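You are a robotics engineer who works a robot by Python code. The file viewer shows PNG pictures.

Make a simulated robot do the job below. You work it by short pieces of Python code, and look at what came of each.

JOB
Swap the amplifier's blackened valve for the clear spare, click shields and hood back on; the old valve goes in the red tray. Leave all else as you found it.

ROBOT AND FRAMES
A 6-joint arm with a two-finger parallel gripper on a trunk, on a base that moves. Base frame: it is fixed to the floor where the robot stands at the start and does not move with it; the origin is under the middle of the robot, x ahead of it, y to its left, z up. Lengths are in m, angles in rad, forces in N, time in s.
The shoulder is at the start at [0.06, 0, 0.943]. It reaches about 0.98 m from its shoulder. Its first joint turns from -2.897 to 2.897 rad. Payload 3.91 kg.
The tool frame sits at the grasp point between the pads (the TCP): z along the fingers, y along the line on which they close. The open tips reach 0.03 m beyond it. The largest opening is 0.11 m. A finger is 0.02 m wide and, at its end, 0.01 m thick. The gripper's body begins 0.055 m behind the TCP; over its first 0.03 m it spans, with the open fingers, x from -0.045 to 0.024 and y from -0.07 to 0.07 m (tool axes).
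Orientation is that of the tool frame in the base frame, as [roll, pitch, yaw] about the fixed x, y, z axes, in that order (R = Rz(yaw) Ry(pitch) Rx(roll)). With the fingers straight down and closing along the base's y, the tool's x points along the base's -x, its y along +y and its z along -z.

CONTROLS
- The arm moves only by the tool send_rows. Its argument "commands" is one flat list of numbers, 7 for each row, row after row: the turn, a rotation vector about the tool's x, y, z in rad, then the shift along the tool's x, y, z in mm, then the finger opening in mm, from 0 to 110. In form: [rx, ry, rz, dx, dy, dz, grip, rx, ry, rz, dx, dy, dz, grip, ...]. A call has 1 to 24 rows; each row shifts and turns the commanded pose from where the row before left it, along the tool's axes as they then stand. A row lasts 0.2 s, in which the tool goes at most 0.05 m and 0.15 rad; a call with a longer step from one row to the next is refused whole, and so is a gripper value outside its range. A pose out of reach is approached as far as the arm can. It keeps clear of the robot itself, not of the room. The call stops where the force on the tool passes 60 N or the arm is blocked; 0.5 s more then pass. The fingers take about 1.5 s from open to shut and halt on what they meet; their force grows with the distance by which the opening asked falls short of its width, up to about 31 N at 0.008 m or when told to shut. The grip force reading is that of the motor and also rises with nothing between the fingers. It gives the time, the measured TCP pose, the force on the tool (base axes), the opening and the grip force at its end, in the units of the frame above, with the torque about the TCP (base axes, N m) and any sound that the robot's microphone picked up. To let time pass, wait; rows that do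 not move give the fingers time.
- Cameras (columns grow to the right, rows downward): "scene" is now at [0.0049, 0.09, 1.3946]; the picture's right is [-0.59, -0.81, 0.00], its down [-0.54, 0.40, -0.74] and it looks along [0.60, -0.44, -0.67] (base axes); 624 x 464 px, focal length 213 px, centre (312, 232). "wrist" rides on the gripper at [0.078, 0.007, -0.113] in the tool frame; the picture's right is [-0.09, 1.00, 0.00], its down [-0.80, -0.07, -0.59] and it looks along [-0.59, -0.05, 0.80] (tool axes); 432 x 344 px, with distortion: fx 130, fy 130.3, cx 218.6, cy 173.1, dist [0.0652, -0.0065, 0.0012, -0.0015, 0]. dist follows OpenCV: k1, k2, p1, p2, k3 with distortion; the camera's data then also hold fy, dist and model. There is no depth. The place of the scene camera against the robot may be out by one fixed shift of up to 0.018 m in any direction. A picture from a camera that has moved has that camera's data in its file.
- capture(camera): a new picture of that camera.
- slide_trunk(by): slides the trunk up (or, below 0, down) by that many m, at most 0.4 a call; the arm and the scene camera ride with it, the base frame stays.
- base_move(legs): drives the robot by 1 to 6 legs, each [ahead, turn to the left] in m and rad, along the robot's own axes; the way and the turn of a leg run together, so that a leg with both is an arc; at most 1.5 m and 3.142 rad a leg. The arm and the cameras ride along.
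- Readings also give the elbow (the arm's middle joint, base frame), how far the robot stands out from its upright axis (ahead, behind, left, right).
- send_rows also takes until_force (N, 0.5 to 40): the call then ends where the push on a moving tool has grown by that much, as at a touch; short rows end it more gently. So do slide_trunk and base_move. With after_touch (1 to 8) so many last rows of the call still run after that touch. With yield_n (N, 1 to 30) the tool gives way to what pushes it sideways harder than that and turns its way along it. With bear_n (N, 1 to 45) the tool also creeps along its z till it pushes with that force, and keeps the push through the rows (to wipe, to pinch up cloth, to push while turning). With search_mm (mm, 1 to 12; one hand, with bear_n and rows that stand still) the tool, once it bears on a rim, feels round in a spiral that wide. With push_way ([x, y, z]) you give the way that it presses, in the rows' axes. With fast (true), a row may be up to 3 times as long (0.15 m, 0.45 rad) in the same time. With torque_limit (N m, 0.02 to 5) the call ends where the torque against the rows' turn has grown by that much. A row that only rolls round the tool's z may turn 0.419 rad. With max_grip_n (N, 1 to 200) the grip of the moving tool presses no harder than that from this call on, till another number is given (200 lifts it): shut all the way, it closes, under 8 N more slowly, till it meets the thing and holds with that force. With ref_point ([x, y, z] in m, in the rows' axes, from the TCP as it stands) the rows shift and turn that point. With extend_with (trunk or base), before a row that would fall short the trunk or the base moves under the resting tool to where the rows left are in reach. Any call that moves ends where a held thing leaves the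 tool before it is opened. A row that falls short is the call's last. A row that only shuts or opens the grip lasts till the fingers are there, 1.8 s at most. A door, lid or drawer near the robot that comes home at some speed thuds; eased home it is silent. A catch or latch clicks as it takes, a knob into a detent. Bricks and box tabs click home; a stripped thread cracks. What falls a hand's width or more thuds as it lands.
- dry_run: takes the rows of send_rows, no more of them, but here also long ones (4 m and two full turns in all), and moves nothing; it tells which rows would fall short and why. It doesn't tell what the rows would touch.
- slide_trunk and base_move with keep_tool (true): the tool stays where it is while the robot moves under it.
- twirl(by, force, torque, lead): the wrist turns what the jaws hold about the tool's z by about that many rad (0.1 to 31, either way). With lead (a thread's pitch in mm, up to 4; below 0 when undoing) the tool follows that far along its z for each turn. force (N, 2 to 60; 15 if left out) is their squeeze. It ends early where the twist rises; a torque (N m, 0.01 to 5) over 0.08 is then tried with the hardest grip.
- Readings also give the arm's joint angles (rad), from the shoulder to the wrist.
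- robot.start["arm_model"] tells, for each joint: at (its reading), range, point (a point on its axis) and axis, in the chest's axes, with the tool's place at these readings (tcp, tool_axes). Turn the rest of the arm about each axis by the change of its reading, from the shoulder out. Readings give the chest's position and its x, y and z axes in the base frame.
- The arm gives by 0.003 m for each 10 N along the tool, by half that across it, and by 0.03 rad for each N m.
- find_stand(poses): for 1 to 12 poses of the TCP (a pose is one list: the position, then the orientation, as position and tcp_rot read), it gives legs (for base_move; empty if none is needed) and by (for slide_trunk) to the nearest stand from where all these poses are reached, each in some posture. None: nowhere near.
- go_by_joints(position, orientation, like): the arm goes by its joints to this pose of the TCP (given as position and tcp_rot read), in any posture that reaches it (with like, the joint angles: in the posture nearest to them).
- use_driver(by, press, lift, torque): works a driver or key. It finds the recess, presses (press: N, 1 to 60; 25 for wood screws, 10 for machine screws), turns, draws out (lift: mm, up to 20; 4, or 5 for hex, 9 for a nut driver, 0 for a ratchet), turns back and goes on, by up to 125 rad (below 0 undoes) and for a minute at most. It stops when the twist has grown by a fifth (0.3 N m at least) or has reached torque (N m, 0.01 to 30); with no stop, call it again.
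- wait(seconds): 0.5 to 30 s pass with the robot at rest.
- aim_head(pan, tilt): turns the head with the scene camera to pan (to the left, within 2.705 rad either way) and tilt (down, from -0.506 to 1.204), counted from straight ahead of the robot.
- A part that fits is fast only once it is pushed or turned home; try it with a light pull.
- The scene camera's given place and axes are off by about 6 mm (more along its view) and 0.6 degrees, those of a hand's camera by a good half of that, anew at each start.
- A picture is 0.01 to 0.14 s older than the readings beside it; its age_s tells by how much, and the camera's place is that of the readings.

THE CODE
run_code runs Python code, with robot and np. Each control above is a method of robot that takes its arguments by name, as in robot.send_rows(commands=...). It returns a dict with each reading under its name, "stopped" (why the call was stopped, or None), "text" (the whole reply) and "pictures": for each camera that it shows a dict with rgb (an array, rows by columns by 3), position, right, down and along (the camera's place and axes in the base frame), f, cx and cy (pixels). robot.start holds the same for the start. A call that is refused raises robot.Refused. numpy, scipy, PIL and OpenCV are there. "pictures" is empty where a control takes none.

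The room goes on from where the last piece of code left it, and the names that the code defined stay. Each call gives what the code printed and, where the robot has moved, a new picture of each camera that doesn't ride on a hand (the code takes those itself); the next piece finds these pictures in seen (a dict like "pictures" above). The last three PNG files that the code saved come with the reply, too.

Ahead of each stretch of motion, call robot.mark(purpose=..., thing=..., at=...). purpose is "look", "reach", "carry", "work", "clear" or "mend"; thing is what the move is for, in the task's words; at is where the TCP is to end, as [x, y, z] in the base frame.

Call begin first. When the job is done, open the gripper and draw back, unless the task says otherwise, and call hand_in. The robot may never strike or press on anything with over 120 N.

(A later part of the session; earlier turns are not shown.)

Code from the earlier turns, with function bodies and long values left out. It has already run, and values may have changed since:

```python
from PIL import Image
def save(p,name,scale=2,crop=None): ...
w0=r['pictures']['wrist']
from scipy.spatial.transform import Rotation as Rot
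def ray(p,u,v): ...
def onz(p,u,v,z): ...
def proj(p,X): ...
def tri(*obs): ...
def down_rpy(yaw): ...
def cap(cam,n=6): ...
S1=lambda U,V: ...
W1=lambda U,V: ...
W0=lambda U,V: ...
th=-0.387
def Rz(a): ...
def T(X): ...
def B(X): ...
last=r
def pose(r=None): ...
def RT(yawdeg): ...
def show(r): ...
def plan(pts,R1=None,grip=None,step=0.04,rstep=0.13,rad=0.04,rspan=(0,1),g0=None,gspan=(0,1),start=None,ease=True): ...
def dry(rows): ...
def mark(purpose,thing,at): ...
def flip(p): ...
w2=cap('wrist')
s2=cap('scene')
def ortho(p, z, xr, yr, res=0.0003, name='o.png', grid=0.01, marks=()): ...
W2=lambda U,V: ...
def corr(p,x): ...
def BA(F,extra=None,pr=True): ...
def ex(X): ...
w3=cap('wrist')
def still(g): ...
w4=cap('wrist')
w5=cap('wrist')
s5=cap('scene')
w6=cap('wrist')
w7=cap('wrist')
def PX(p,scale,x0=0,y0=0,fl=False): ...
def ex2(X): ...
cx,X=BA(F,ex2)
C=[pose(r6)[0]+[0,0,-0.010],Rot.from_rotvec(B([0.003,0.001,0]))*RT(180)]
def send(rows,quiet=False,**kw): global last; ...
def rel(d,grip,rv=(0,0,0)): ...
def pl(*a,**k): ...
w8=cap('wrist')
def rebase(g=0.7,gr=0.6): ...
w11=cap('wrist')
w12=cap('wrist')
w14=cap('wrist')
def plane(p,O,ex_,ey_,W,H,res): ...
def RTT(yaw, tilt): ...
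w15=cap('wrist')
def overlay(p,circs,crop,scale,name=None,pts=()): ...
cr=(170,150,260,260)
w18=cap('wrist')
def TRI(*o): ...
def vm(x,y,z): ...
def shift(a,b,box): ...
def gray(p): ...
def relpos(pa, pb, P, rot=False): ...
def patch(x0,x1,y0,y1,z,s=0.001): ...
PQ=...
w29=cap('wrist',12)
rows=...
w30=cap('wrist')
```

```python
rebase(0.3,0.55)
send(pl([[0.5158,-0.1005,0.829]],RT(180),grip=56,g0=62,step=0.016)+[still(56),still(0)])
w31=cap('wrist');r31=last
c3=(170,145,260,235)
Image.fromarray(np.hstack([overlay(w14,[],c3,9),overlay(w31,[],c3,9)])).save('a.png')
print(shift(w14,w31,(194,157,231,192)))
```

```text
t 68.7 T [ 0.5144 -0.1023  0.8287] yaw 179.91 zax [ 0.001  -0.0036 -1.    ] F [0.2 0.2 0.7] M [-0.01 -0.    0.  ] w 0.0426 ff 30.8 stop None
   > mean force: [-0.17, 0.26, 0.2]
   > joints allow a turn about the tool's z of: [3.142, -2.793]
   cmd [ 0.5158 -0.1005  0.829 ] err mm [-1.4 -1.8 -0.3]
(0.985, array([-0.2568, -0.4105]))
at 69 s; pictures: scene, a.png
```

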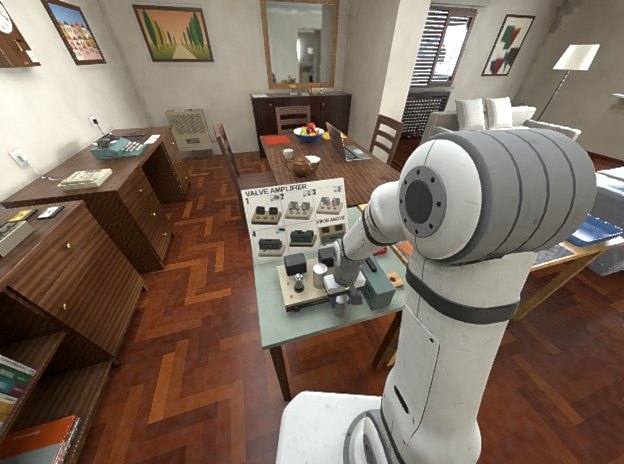

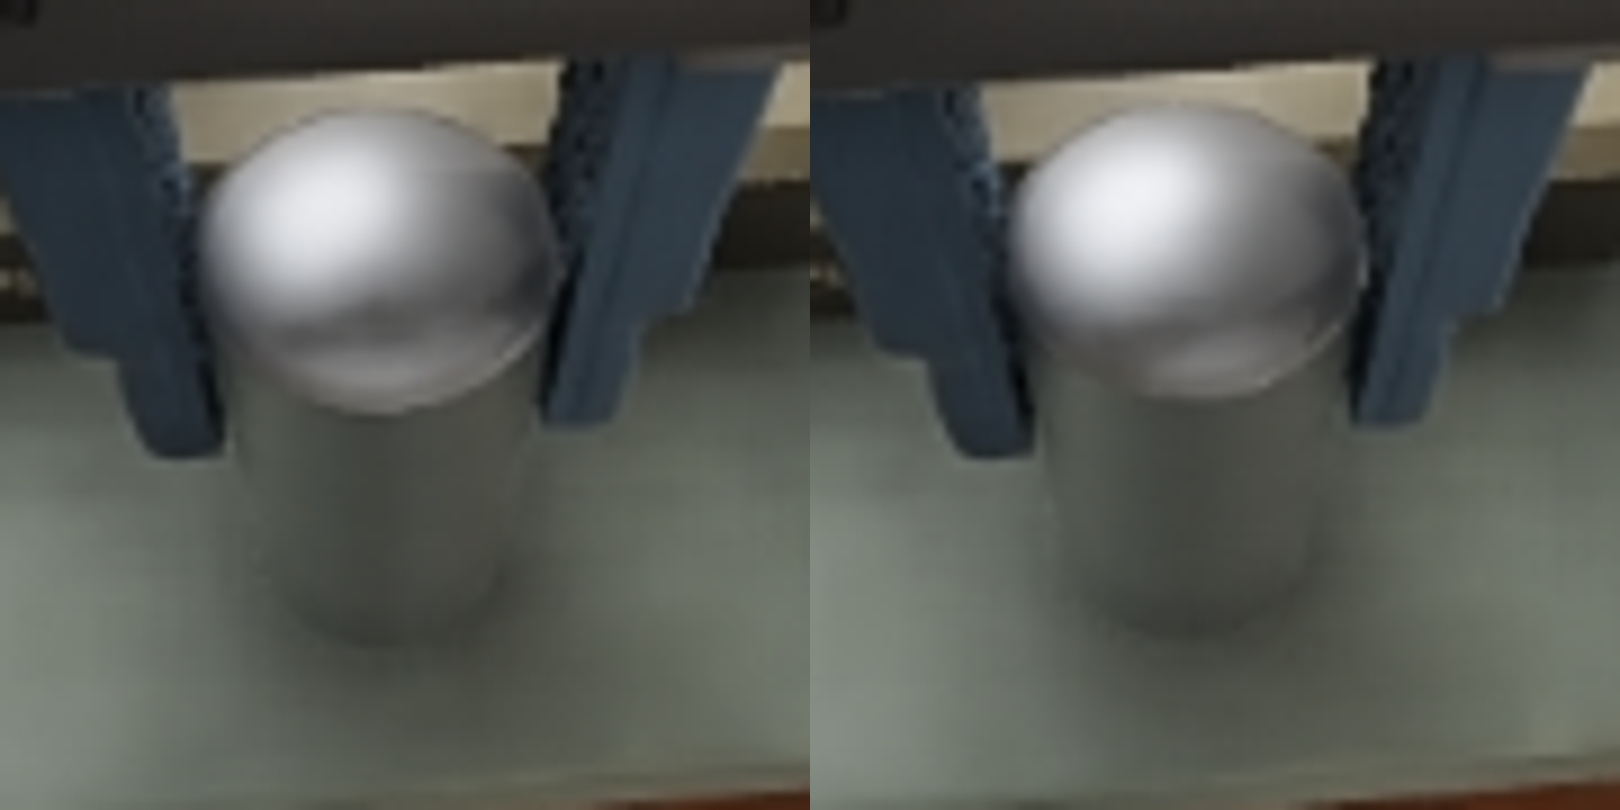

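```python
rebase(0.3,0)
mark('carry','right shield',[0.6068,-0.130,0.878])
rows=pl([[0.516,-0.101,0.995],[0.6068,-0.130,0.995],[0.6068,-0.130,0.964]],RT(135),grip=0,step=0.03,rad=0.04,rspan=(0.35,0.92))
p,R=C[0],C[1]
for row in rows:
    p=p+R.apply(np.array(row[3:6])/1000);R=R*Rot.from_rotvec(row[:3]);print(T(p+R.apply([0,0,.079])))
send(rows)
w32=cap('wrist');r32=last
PS=np.vstack([patch(0.552,0.564,-0.196,0.05,0.80),patch(0.564,0.60,-0.196,-0.183,0.80),patch(0.574,0.592,-0.174,-0.156,0.805),patch(0.58,0.635,-0.087,-0.033,0.885),patch(0.655,0.675,-0.10,0.04,0.80)])
print(relpos(w12,w32,PS),relpos(w11,w32,PS),relpos(w11,w12,PS))
c4=(140,140,300,290)
Image.fromarray(np.hstack([overlay(w12,[],c4,5),overlay(w32,[],c4,5)])).save('a.png')
```

```text
[ 0.5154 -0.1011  0.7571]
[ 0.5155 -0.101   0.774 ]
[ 0.5156 -0.101   0.798 ]
[ 0.5156 -0.101   0.822 ]
[ 0.5157 -0.101   0.8461]
[ 0.5158 -0.101   0.8701]
[ 0.5185 -0.1018  0.8939]
[ 0.5331 -0.1065  0.9116]
[ 0.5554 -0.1136  0.916 ]
[ 0.5783 -0.1209  0.9155]
[ 0.5992 -0.1276  0.9069]
[ 0.6064 -0.1299  0.8922]
[ 0.6068 -0.13    0.885 ]
t 71.7 T [ 0.6069 -0.1304  0.9638] yaw 134.87 zax [-0.0018  0.001  -1.    ] F [ 0.1 -0.3 -0.8] M [-0.02 -0.01 -0.01] w 0.0426 ff 30.6 stop None
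   > joints allow a turn about the tool's z of: [2.269, -3.491]
   cmd [ 0.6068 -0.13    0.964 ] err mm [ 0.1 -0.4 -0.2]
(array([-0.4955, -0.0811, -1.1416]), array([-1.1502,  0.5136, -9.5364]), np.float64(0.0386698339193386)) (array([-0.9203,  2.1378,  0.4827]), array([ 0.0838,  3.7439, 85.9847]), np.float64(0.13283943457203023)) (array([-0.436 ,  1.9768,  1.6834]), array([ 1.2228,  2.9882, 95.5802]), np.float64(0.13851674131480757))
at 72 s; pictures: scene, a.png
```

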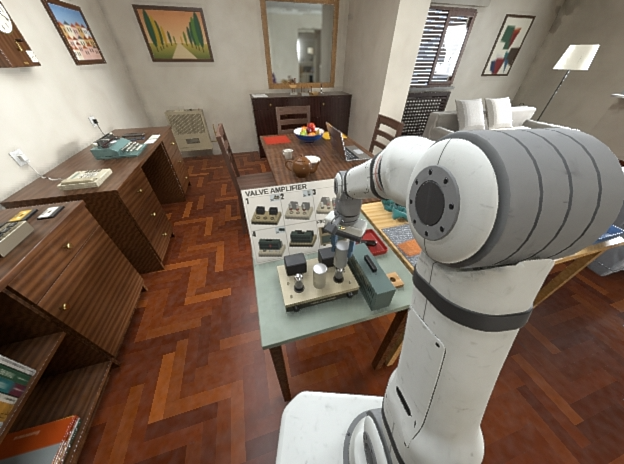

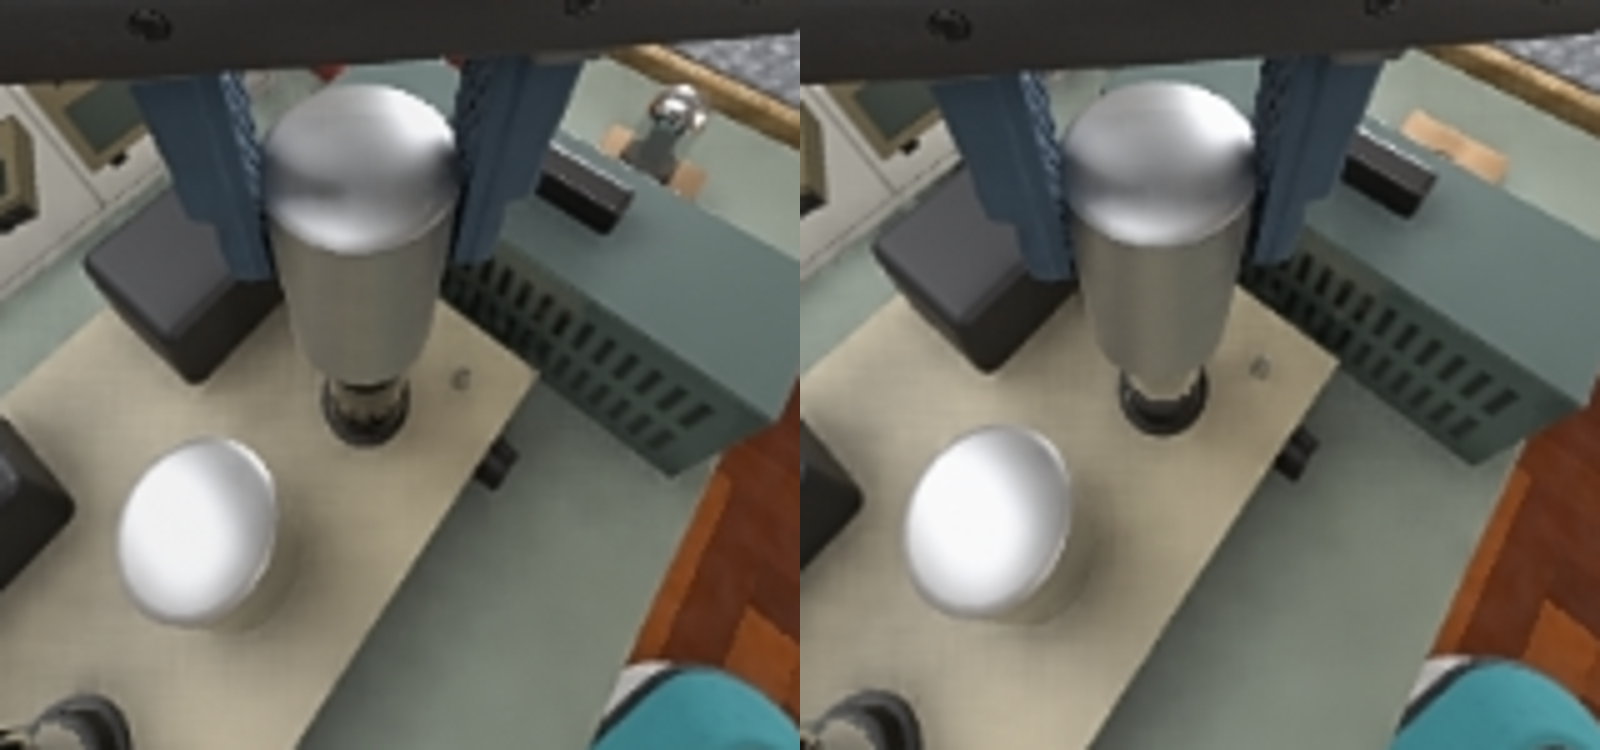

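```python
send([rel([0,0,-d],0) for d in (6,10,12,12,12,11,8,5)])
w33=cap('wrist');r33=last
print(relpos(w11,w33,PS));x,d,s=relpos(w11,w33,PS,True)
v=np.array([0.607,-0.131,0.80])-T(w33['position']);print('   with rot',x,'at socket',d+np.cross(x[3:],v),s)
Image.fromarray(np.hstack([overlay(w11,[],c3,9),overlay(w33,[],c3,9)])).save('a.png')
```

```text
t 73.7 T [ 0.6054 -0.1308  0.8876] yaw 134.87 zax [-0.0032  0.0024 -1.    ] F [-0.3 -0.1  0. ] M [0.03 0.   0.03] w 0.0426 ff 31.2 stop None
   > joints allow a turn about the tool's z of: [2.269, -3.491]
   cmd [ 0.6068 -0.13    0.888 ] err mm [-1.4 -0.8 -0.4]
(array([-0.9823, -0.1246, -1.0053]), array([0.0603, 1.9211, 8.3017]), np.float64(0.09200622383931985))
   with rot [-1.0856 -0.4724 -0.8265  1.6567 -0.2986  1.8804] at socket [0.1338 1.9991 8.3922] 0.09074171329063395
at 74 s; pictures: scene, a.png
```

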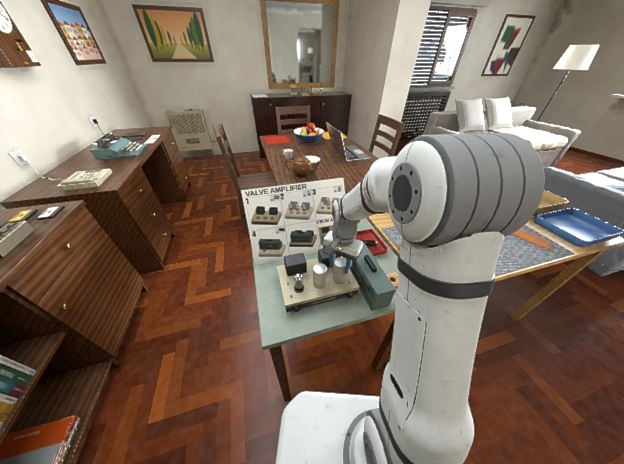

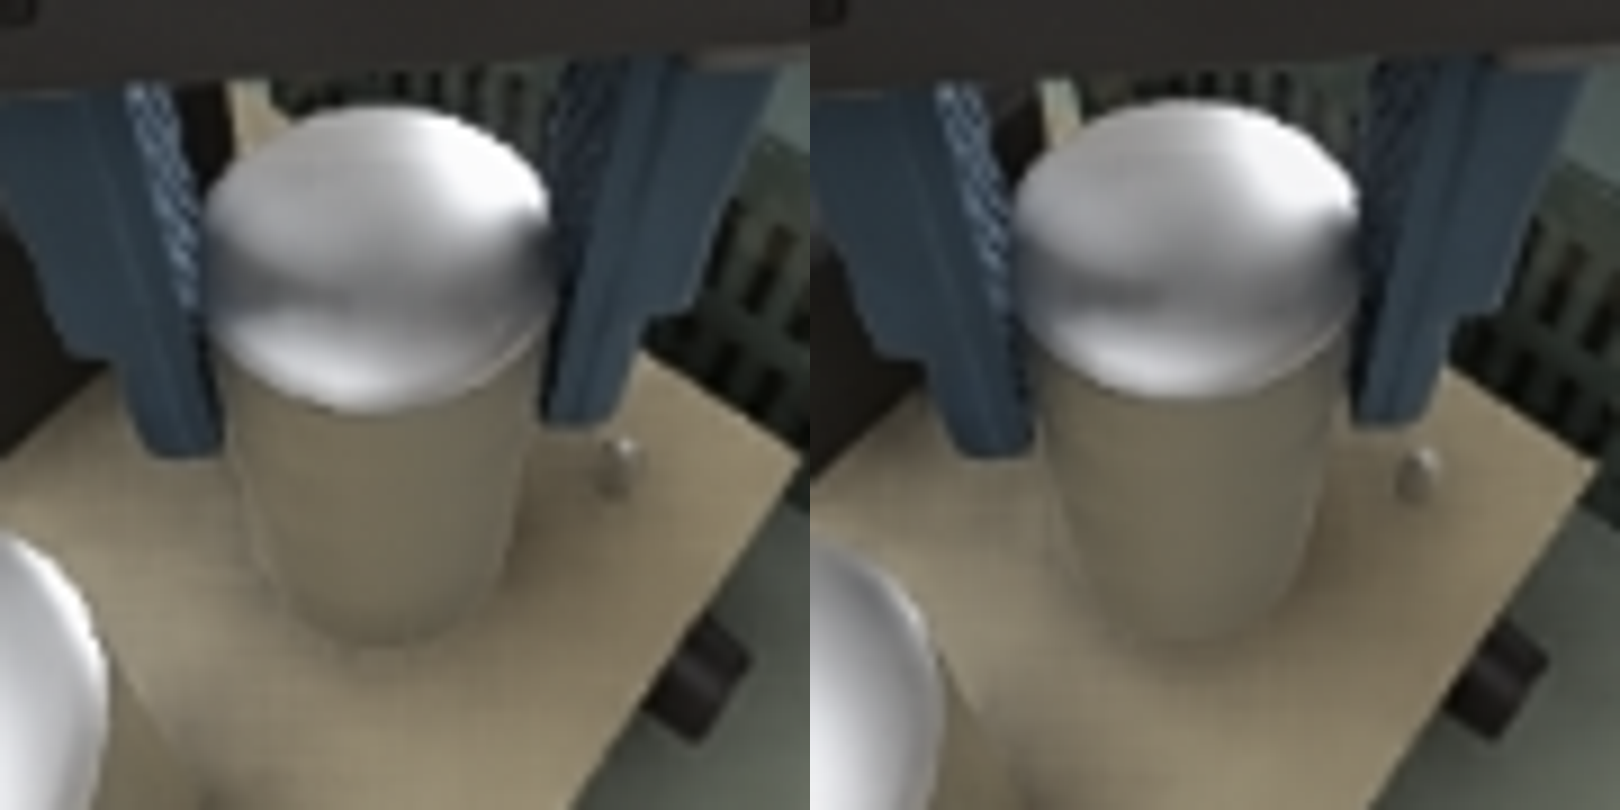

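```python
mark('work','right shield',[0.6062,-0.1308,0.879])
send([rel([-0.7,-0.8,-1.5],0)]+[rel([0,0,-1.5],0)]*9,until_force=12)
w34=cap('wrist');r34=last
print(relpos(w11,w34,PS))
Image.fromarray(np.hstack([overlay(w11,[],c3,9),overlay(w34,[],c3,9)])).save('a.png')
```

```text
t 76.3 T [ 0.6071 -0.1306  0.8796] yaw 134.87 zax [-0.0032 -0.0004 -1.    ] F [-3.1  1.6 -0.1] M [-0.03 -0.06  0.01] w 0.0426 ff 30.8 stop stopped in row 10: the force on the tool changed by as much as was asked; the commanded pose now lies on the row's line, as far along as the tool got
   > joints allow a turn about the tool's z of: [2.269, -3.491]
   > heard: snap
   > stopped in row 10: the force on the tool changed by as much as was asked; the commanded pose now lies on the row's line, as far along as the tool got
   cmd [ 0.6064 -0.1304  0.8796] err mm [ 0.7 -0.2 -0. ]
(array([ 0.6589, -0.3845, -1.1934]), array([-0.409 ,  1.5637,  0.8115]), np.float64(0.060508362656252465))
at 76 s; pictures: scene, a.png
```

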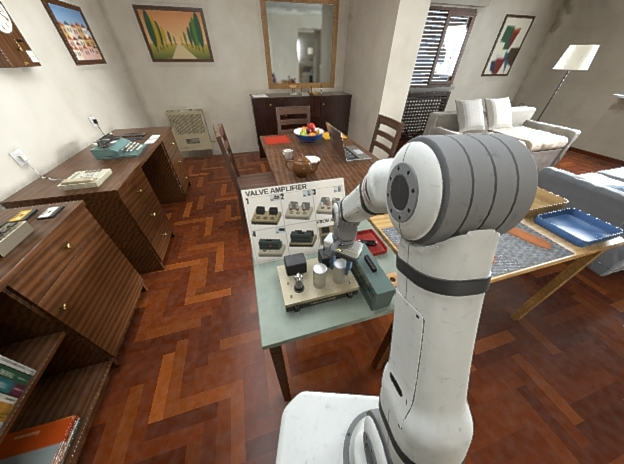

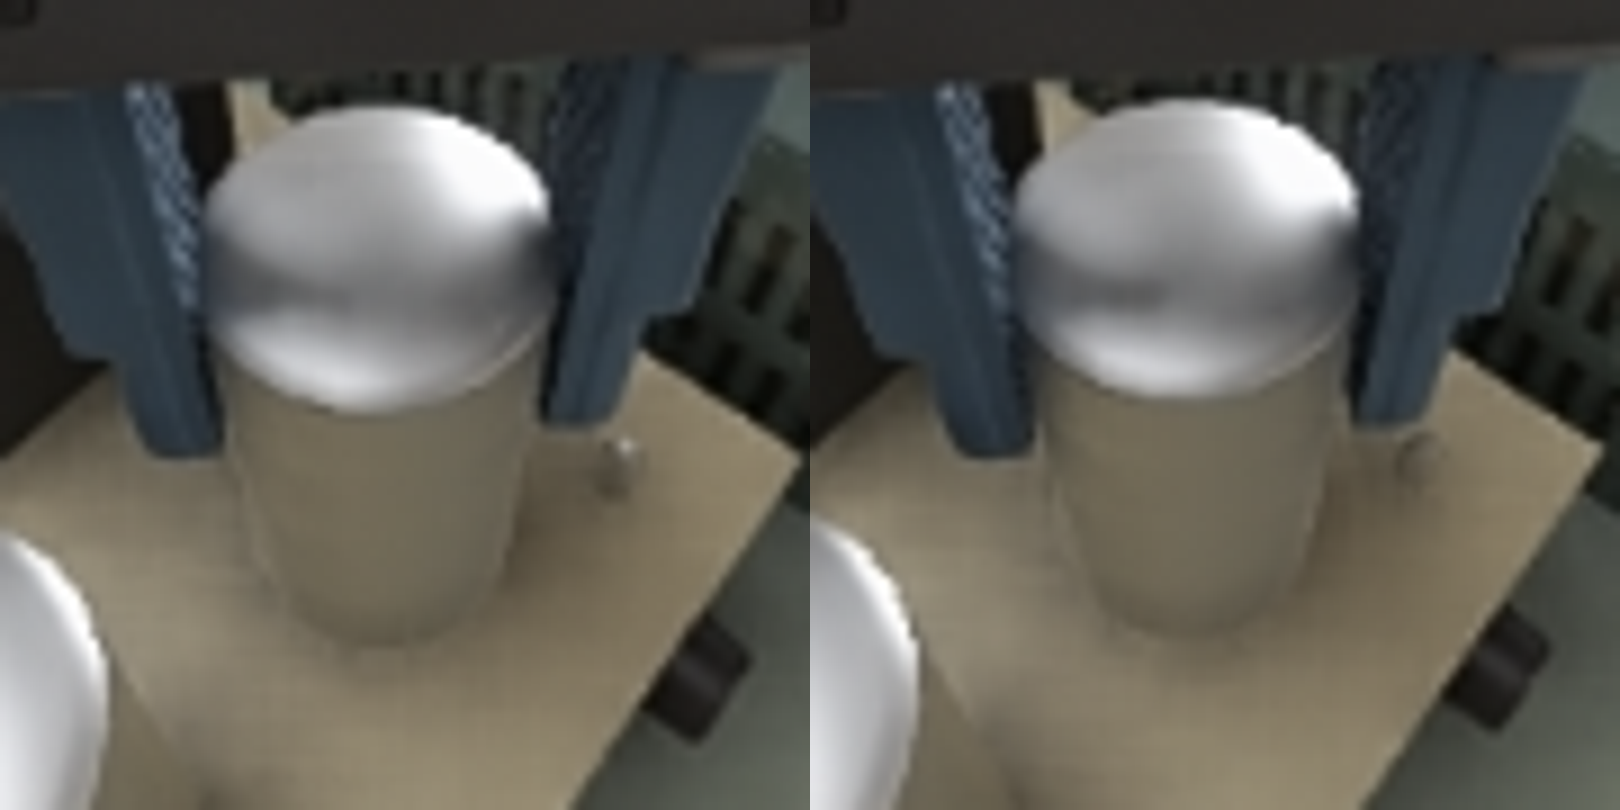

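```python
send([rel([-0.4,0.2,1.0],0),still(0),still(0)])
```

```text
t 76.9 T [ 0.607  -0.1307  0.8796] yaw 134.87 zax [-0.0032 -0.0004 -1.    ] F [-1.8  0.8 -3.1] M [-0.06 -0.   -0.02] w 0.0426 ff 31.2 stop None
   > mean force: [-0.49, 0.52, -2.31]
   > joints allow a turn about the tool's z of: [2.269, -3.491]
   cmd [ 0.606  -0.1302  0.8806] err mm [ 1.  -0.4 -1. ]
at 77 s; pictures: scene
```

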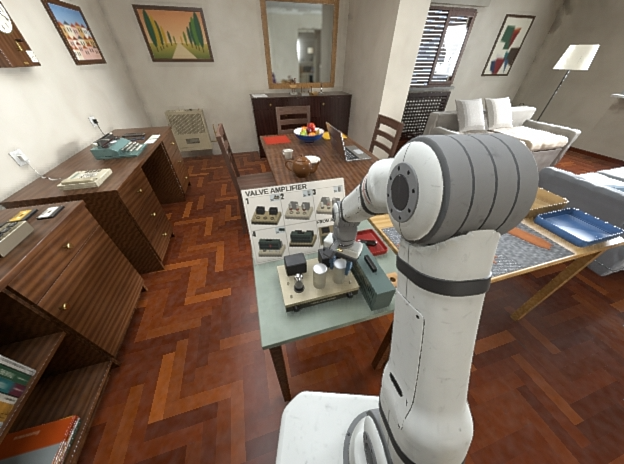

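```python
mark('clear','right shield',[0.606,-0.130,0.93])
send([still(58)])
mark('reach','hood',[0.5996,-0.242,0.882])
rows=pl([[0.606,-0.130,0.95],[0.5996,-0.242,0.95],[0.5996,-0.242,0.8835]],RT(180),grip=36,g0=58,gspan=(0.35,0.8),rspan=(0.22,0.8),step=0.03,rad=0.03)
send(rows)
w35=cap('wrist');s35=cap('scene');r35=last
PH=np.vstack([patch(0.483,0.497,-0.282,-0.20,0.849),patch(0.497,0.585,-0.282,-0.27,0.849),patch(0.497,0.585,-0.214,-0.202,0.849),patch(0.555,0.585,-0.253,-0.23,0.86)])
print(relpos(w8,w35,PH),relpos(w8,w35,PH,True),relpos(w7,w8,PH))
c5=(160,140,290,344)
Image.fromarray(np.hstack([overlay(w7,[],c5,4),overlay(w8,[],c5,4),overlay(w35,[],c5,4)])).save('a.png')
save(s35,'b.png',8,(250,190,440,355))
```

```text
t 77.7 T [ 0.6056 -0.1303  0.881 ] yaw 134.87 zax [-0.0018  0.001  -1.    ] F [-0.8  0.2 -0.8] M [-0.02 -0.01 -0.01] w 0.0586 ff 0.0 stop None
   > mean force: [-0.19, 0.32, -0.81]
   > joints allow a turn about the tool's z of: [2.269, -3.491]
   cmd [ 0.606  -0.1302  0.8806] err mm [-0.4 -0.   0.4]
t 80.7 T [ 0.5999 -0.2444  0.8822] yaw 179.79 zax [-0.003   0.0036 -1.    ] F [-0.7 -0.1  0.1] M [ 0.02 -0.01 -0.01] w 0.0364 ff 0.1 stop None
   > joints allow a turn about the tool's z of: [3.316, -2.618]
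   cmd [ 0.5996 -0.242   0.8835] err mm [ 0.3 -2.4 -1.3]
(array([ 2.4747, -0.6493,  0.6284]), array([ 0.0101, -0.9031,  1.0436]), np.float64(0.02901082432415377)) (array([ 2.1934, -1.0731,  0.6241,  2.8025, -1.8058, -0.4145]), array([-0.2712, -1.327 ,  1.0393]), np.float64(0.0289287912186855)) (array([-0.036 , -0.0983,  0.171 ]), array([ 0.0559, -0.0603, -0.0295]), np.float64(0.020617905138367372))
at 81 s; pictures: scene, a.png, b.png
```

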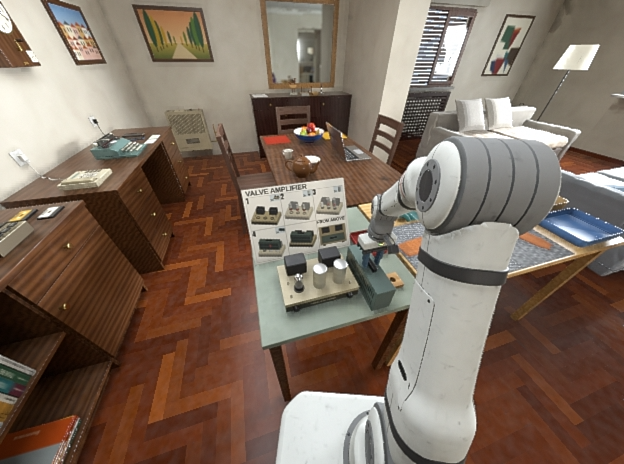

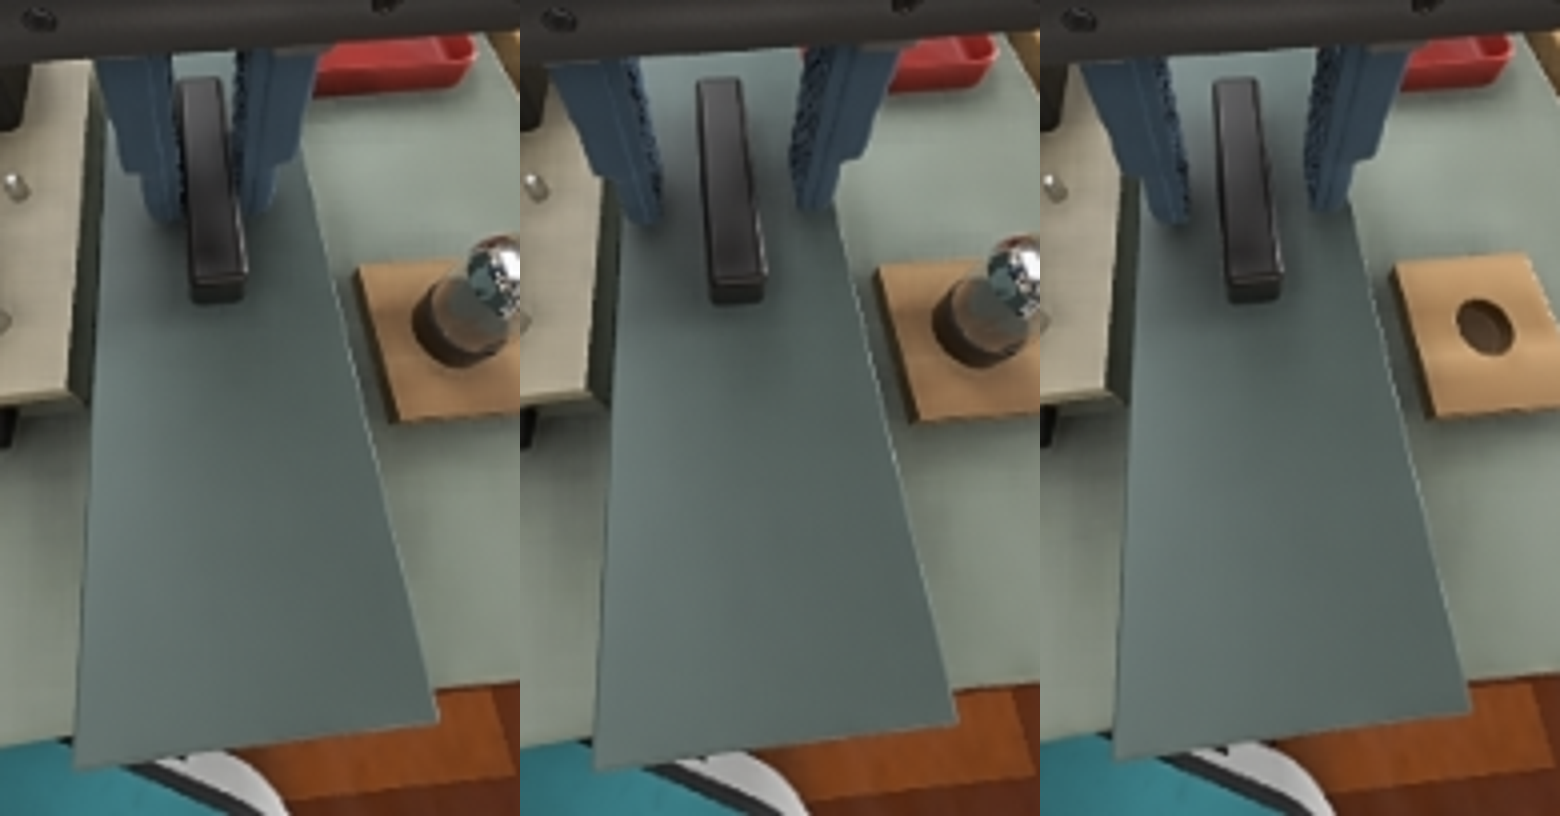

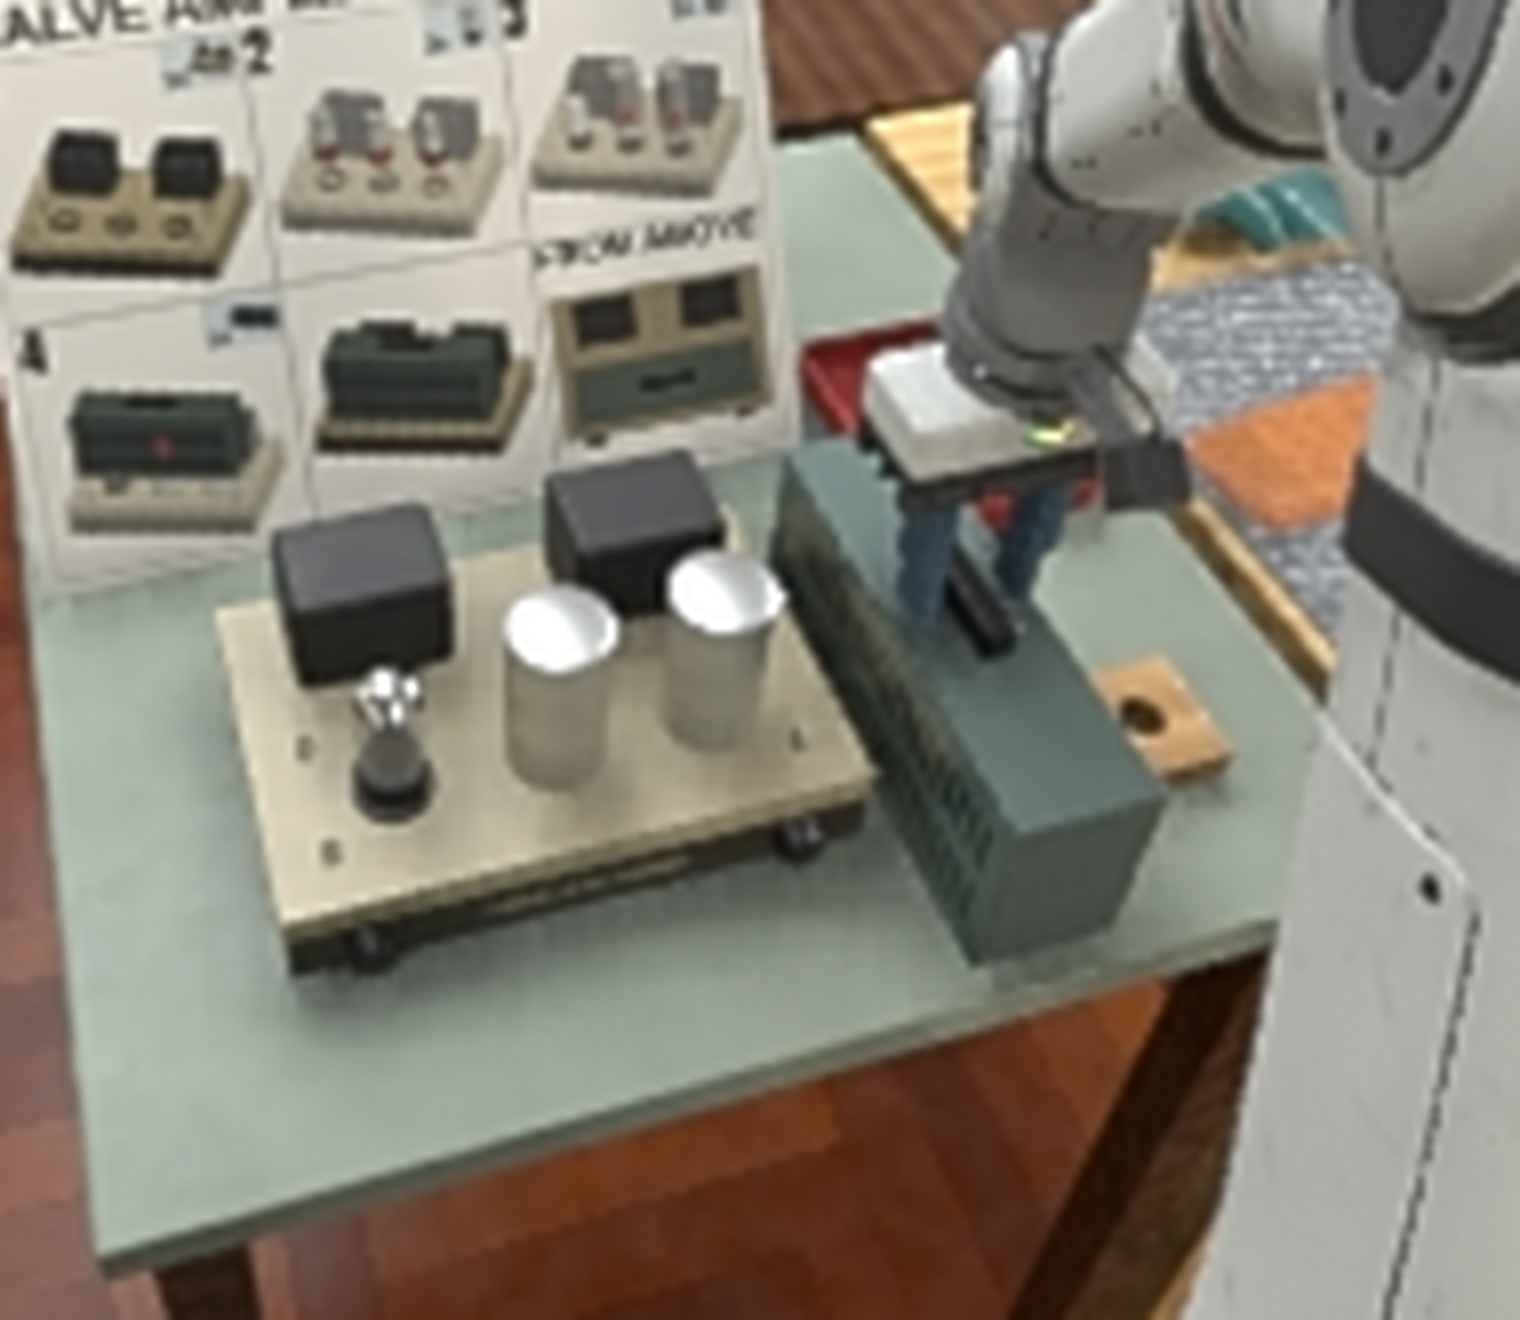

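```python
send([rel([0.3,1.0,-1.0],32),still(0)])
w36=cap('wrist');r36=last
mark('carry','hood',[0.6075,-0.0605,0.9316])
rows=pl([[0.60,-0.241,1.06],[0.6075,-0.0605,1.06],[0.6075,-0.0605,1.032]],RT(90),grip=0,step=0.035,rstep=0.145,rad=0.04,rspan=(0.36,0.95))
print(len(rows));send(rows)
w37=cap('wrist');s37=cap('scene');r37=last
PA=np.vstack([patch(0.665,0.735,0.062,0.076,0.80),patch(0.72,0.735,-0.075,0.076,0.80),patch(0.66,0.725,-0.035,0.045,0.855,0.0015),patch(0.66,0.725,-0.16,-0.08,0.855,0.0015)])
print(relpos(w5,w37,PA),relpos(w5,w37,PA,True))
for bx in ((172,315,195,340),(255,305,280,332),(202,200,227,222)): print(shift(w4,w37,bx),shift(w4,w5,bx))
Image.fromarray(np.hstack([w5['rgb'][:200,140:330],w37['rgb'][:200,140:330]])).resize((1520,800),Image.LANCZOS).save('a.png')
Image.fromarray(np.hstack([s5['rgb'][215:320,270:375],s37['rgb'][215:320,270:375]])).resize((1680,840),Image.LANCZOS).save('b.png')
```

```text
t 81.6 T [ 0.5991 -0.2427  0.8813] yaw 179.79 zax [-0.003   0.0026 -1.    ] F [-0.1  0.4 -0.7] M [ 0.01 -0.04  0.01] w 0.016 ff 31.2 stop None
   > joints allow a turn about the tool's z of: [3.316, -2.618]
   cmd [ 0.5999 -0.241   0.8825] err mm [-0.8 -1.7 -1.2]
21
t 86.3 T [ 0.6067 -0.0601  1.0319] yaw 90.07 zax [-0.0046  0.005  -1.    ] F [ 0.7 -0.7 -2.5] M [-0.01 -0.   -0.01] w 0.0159 ff 31.5 stop None
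   > joints allow a turn about the tool's z of: [1.396, -4.538]
   cmd [ 0.6075 -0.0605  1.032 ] err mm [-0.8  0.4 -0.1]
(array([-0.5373, -1.338 , -0.8046]), array([  0.4605,  -0.117 , -23.4722]), np.float64(0.07036677440689558)) (array([ 8.7313, -0.9722,  1.29  , -0.5106, 28.9679, -2.561 ]), array([  9.7291,   0.2488, -21.3776]), np.float64(0.06543875047809213))
Traceback (most recent call last):
  File "code44", line 9, in <module>
    for bx in ((172,315,195,340),(255,305,280,332),(202,200,227,222)): print(shift(w4,w37,bx),shift(w4,w5,bx))
                                                                             ~~~~~^^^^^^^^^^^
  File "code31", line 5, in shift
    c,M=cv2.findTransformECC(A[y0:y1,x0:x1],Bq,M,cv2.MOTION_TRANSLATION,(3,100,1e-6),None,1)
        ~~~~~~~~~~~~~~~~~~~~^^^^^^^^^^^^^^^^^^^^^^^^^^^^^^^^^^^^^^^^^^^^^^^^^^^^^^^^^^^^^^^^
cv2.error: OpenCV(4.12.0) /io/opencv/modules/video/src/ecc.cpp:589: error: (-7:Iterations do not converge) The algorithm stopped before its convergence. The correlation is going to be minimized. Images may be uncorrelated or non-overlapped in function 'findTransformECC'
at 86 s; pictures: scene
```

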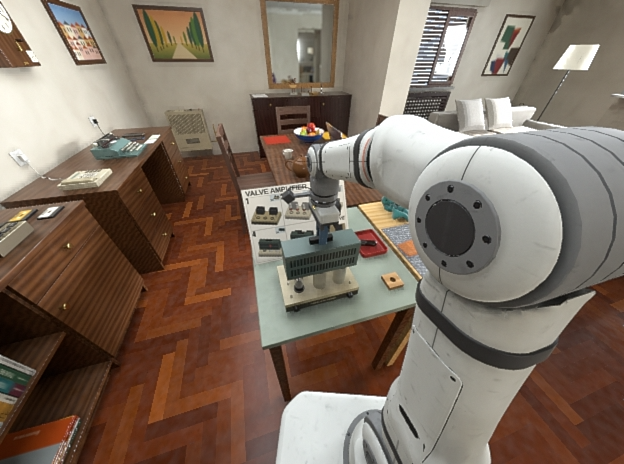

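```python
Image.fromarray(np.hstack([w5['rgb'][:200,140:330],w37['rgb'][:200,140:330]])).resize((1520,800),Image.LANCZOS).save('a.png')
Image.fromarray(np.hstack([s5['rgb'][215:320,270:375],s37['rgb'][215:320,270:375]])).resize((1680,840),Image.LANCZOS).save('b.png')
Image.fromarray(np.vstack([q['rgb'][:36,150:270] for q in (w4,w36,w37)])).resize((1200,1080),Image.BICUBIC).save('c.png')
for q in (w3,w4,w5,w6,w7,w35,w36,w37):
    M=np.stack([q['right'],q['down'],q['along']],1);M0=np.stack([w0['right'],w0['down'],w0['along']],1)
    Rm=Rz(th).T@M@M0.T@Rot.from_euler('xyz',robot.start['tcp_rot']).as_matrix()
    print(Rm[:,2],np.degrees(np.arctan2(Rm[1,0],Rm[0,0])))
```

```text
[ 0.0024 -0.0077 -0.9999] 90.02439491109283
[ 0.003  -0.0068 -0.9999] 90.17170599813464
[ 0.0009 -0.0067 -0.9999] 90.06625761188408
[-0.0003  0.0036 -1.    ] -179.79872036815416
[ 0.0037  0.004  -0.9999] -179.85548955994636
[-0.001   0.0063 -1.    ] 179.86556827055225
[-0.001   0.0049 -0.9999] -179.96286407011817
[-0.0001  0.0047 -0.9999] 90.08403293142564
at 86 s; pictures: a.png, b.png, c.png
```

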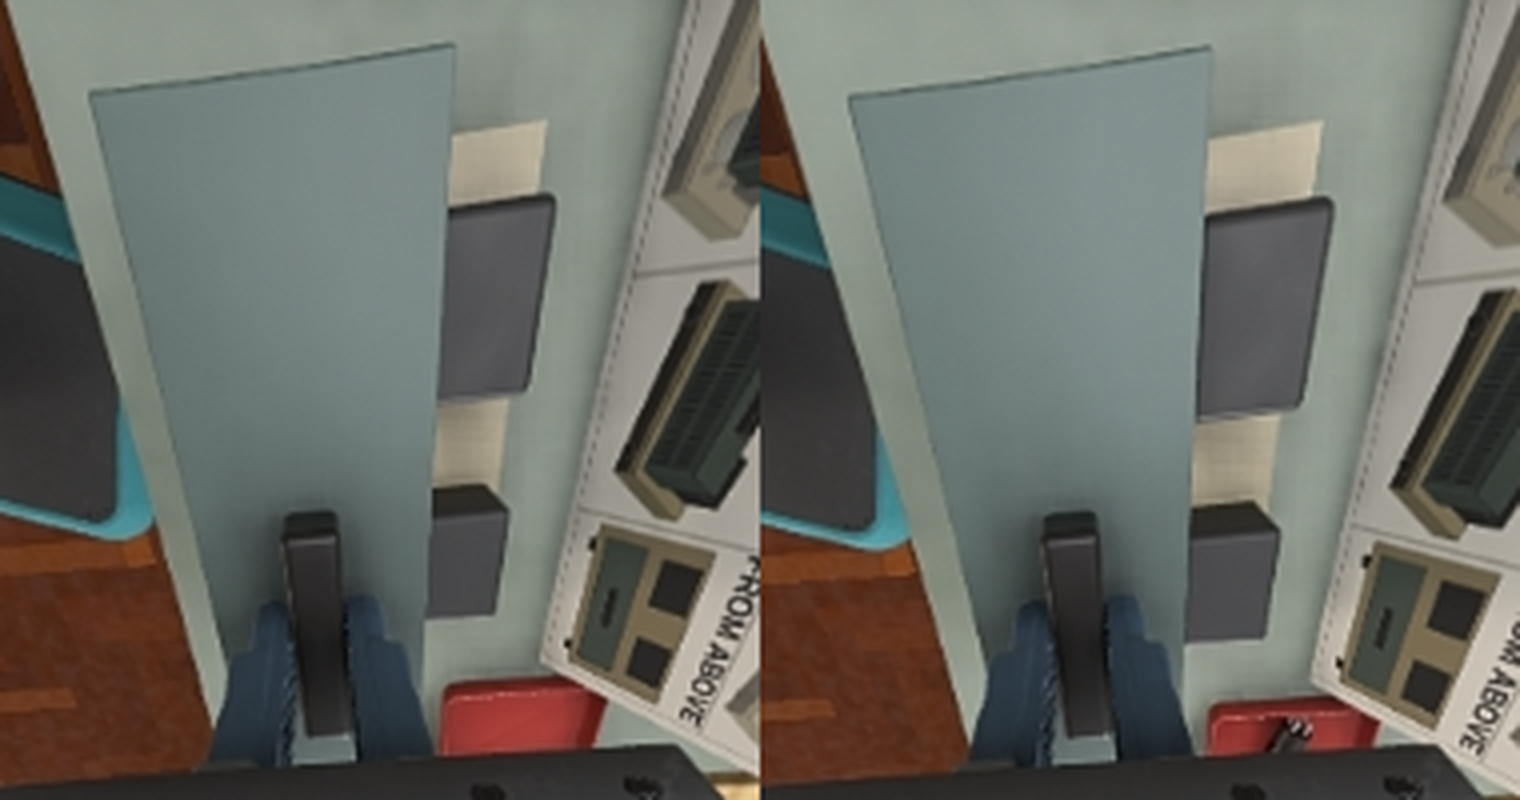

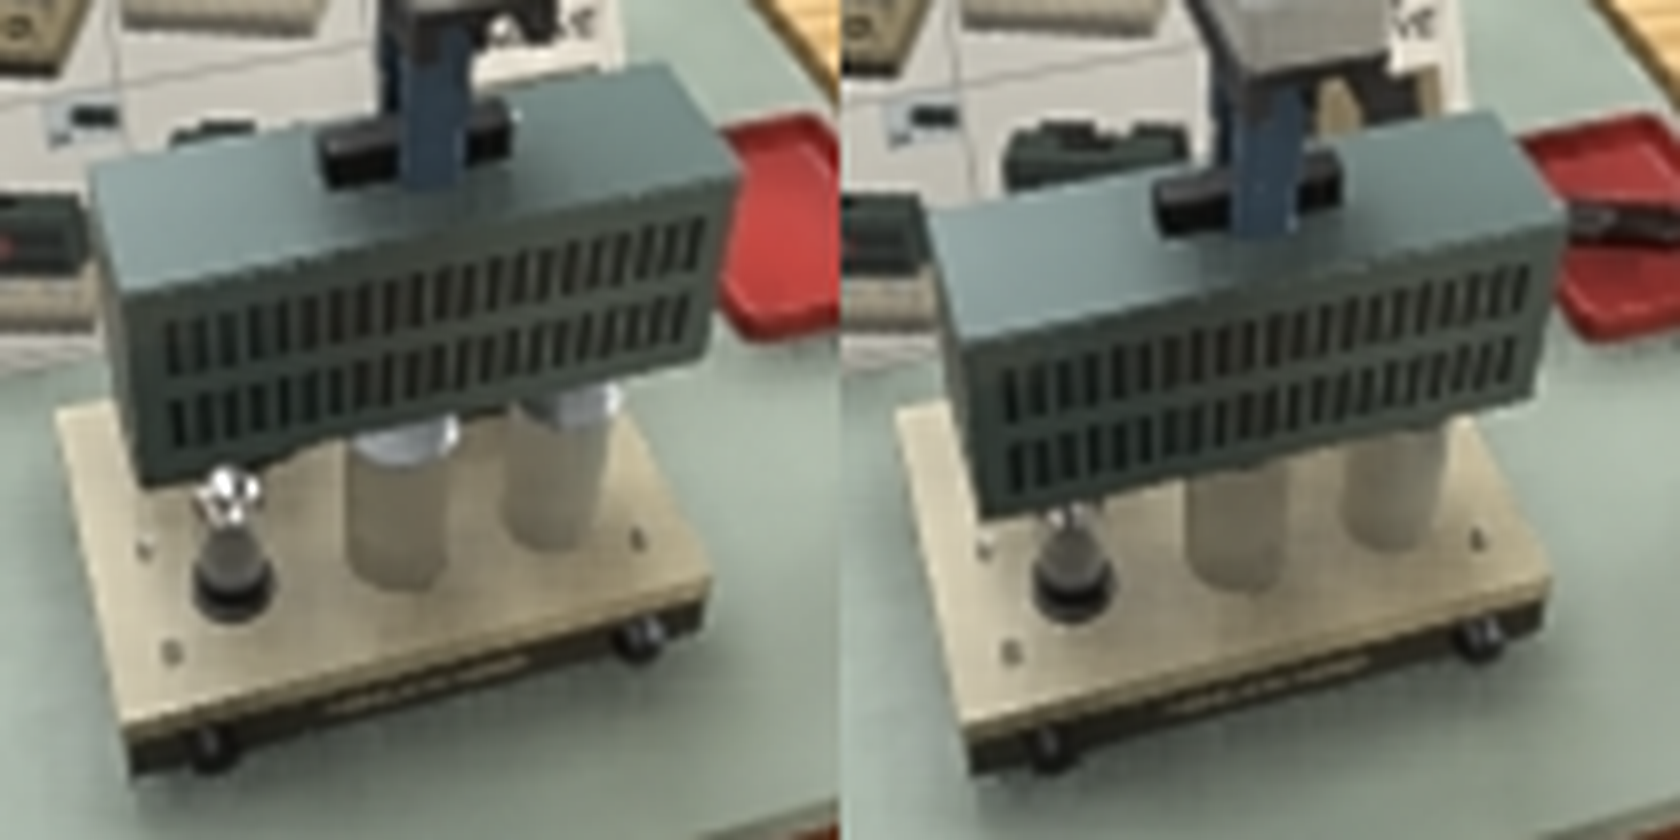

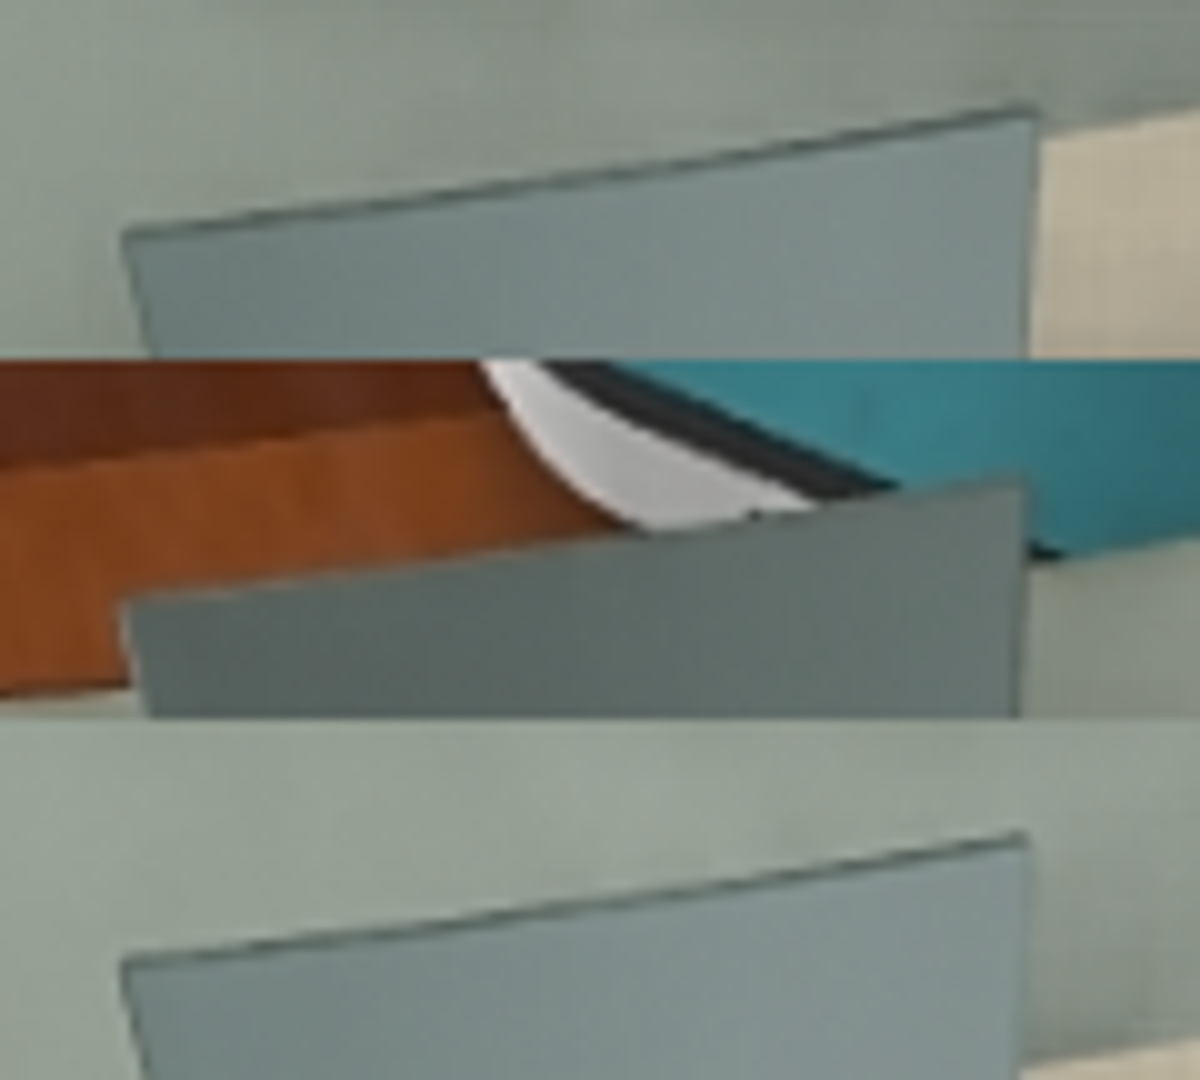

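```python
send([rel([0.7,-0.7,-6],0,rv=(-0.005,-0.005,0))]+[[0,0,0]+list((C[1]*Rot.from_rotvec(C[1].inv().apply(B([-0.005,-0.005,0])))).inv().apply([0,0,-d]))+[0] for d in (10,13,13,13,13,10,6)])
w38=cap('wrist');s38=cap('scene');r38=last
print(relpos(w4,w38,PA),relpos(w3,w38,PA),relpos(w2,w38,PA),relpos(w3,w4,PA))
Image.fromarray(np.hstack([w4['rgb'][:200,140:330],w38['rgb'][:200,140:330]])).resize((1520,800),Image.LANCZOS).save('a.png')
Image.fromarray(np.hstack([s2['rgb'][215:320,270:375],s38['rgb'][215:320,270:375]])).resize((1680,840),Image.LANCZOS).save('b.png')
PT=np.vstack([patch(0.568,0.648,0.044,0.058,0.8985),patch(0.568,0.58,-0.045,0.044,0.8985),patch(0.636,0.646,-0.045,0.044,0.8985),patch(0.597,0.619,-0.04,-0.02,0.908)])
print('hood:',relpos(w2,w38,PT),relpos(w3,w38,PT),relpos(w3,w4,PT))
```

```text
t 88.3 T [ 0.6099 -0.062   0.947 ] yaw 90.13 zax [ 0.0036 -0.004  -1.    ] F [-0.7  0.4 -2.5] M [-0.    0.01 -0.02] w 0.0159 ff 30.5 stop None
   > joints allow a turn about the tool's z of: [1.396, -4.538]
   cmd [ 0.6082 -0.0612  0.948 ] err mm [ 1.7 -0.8 -1. ]
(array([ 0.008 , -0.6592,  0.4327]), array([ 3.3814, -1.0127, 16.0363]), np.float64(0.035906793420911895)) (array([ 0.6363, -0.6004, -1.8576]), array([ 0.134 , -0.4807, 18.2489]), np.float64(0.08169895648348857)) (array([ 0.3313, -0.0349,  0.3161]), array([ -8.2153,  -7.2405, -29.4048]), np.float64(0.08890984521450984)) (array([ 0.6264,  0.0853, -2.0214]), array([-3.2492,  0.5585,  2.4815]), np.float64(0.07504027097050125))
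hood: (array([ 6.1486, -5.3247, 17.656 ]), array([ -2.398 , -12.5303, -12.0649]), np.float64(0.08266422960660431)) (array([ 1.7259,  1.0943, -6.1018]), array([ 1.2236,  1.214 , 14.0047]), np.float64(0.11815733682689017)) (array([ 1.4955,  0.3073, -1.8618]), array([-2.3801,  0.7806,  2.6411]), np.float64(0.021748261898093868))
at 88 s; pictures: scene, a.png, b.png
```

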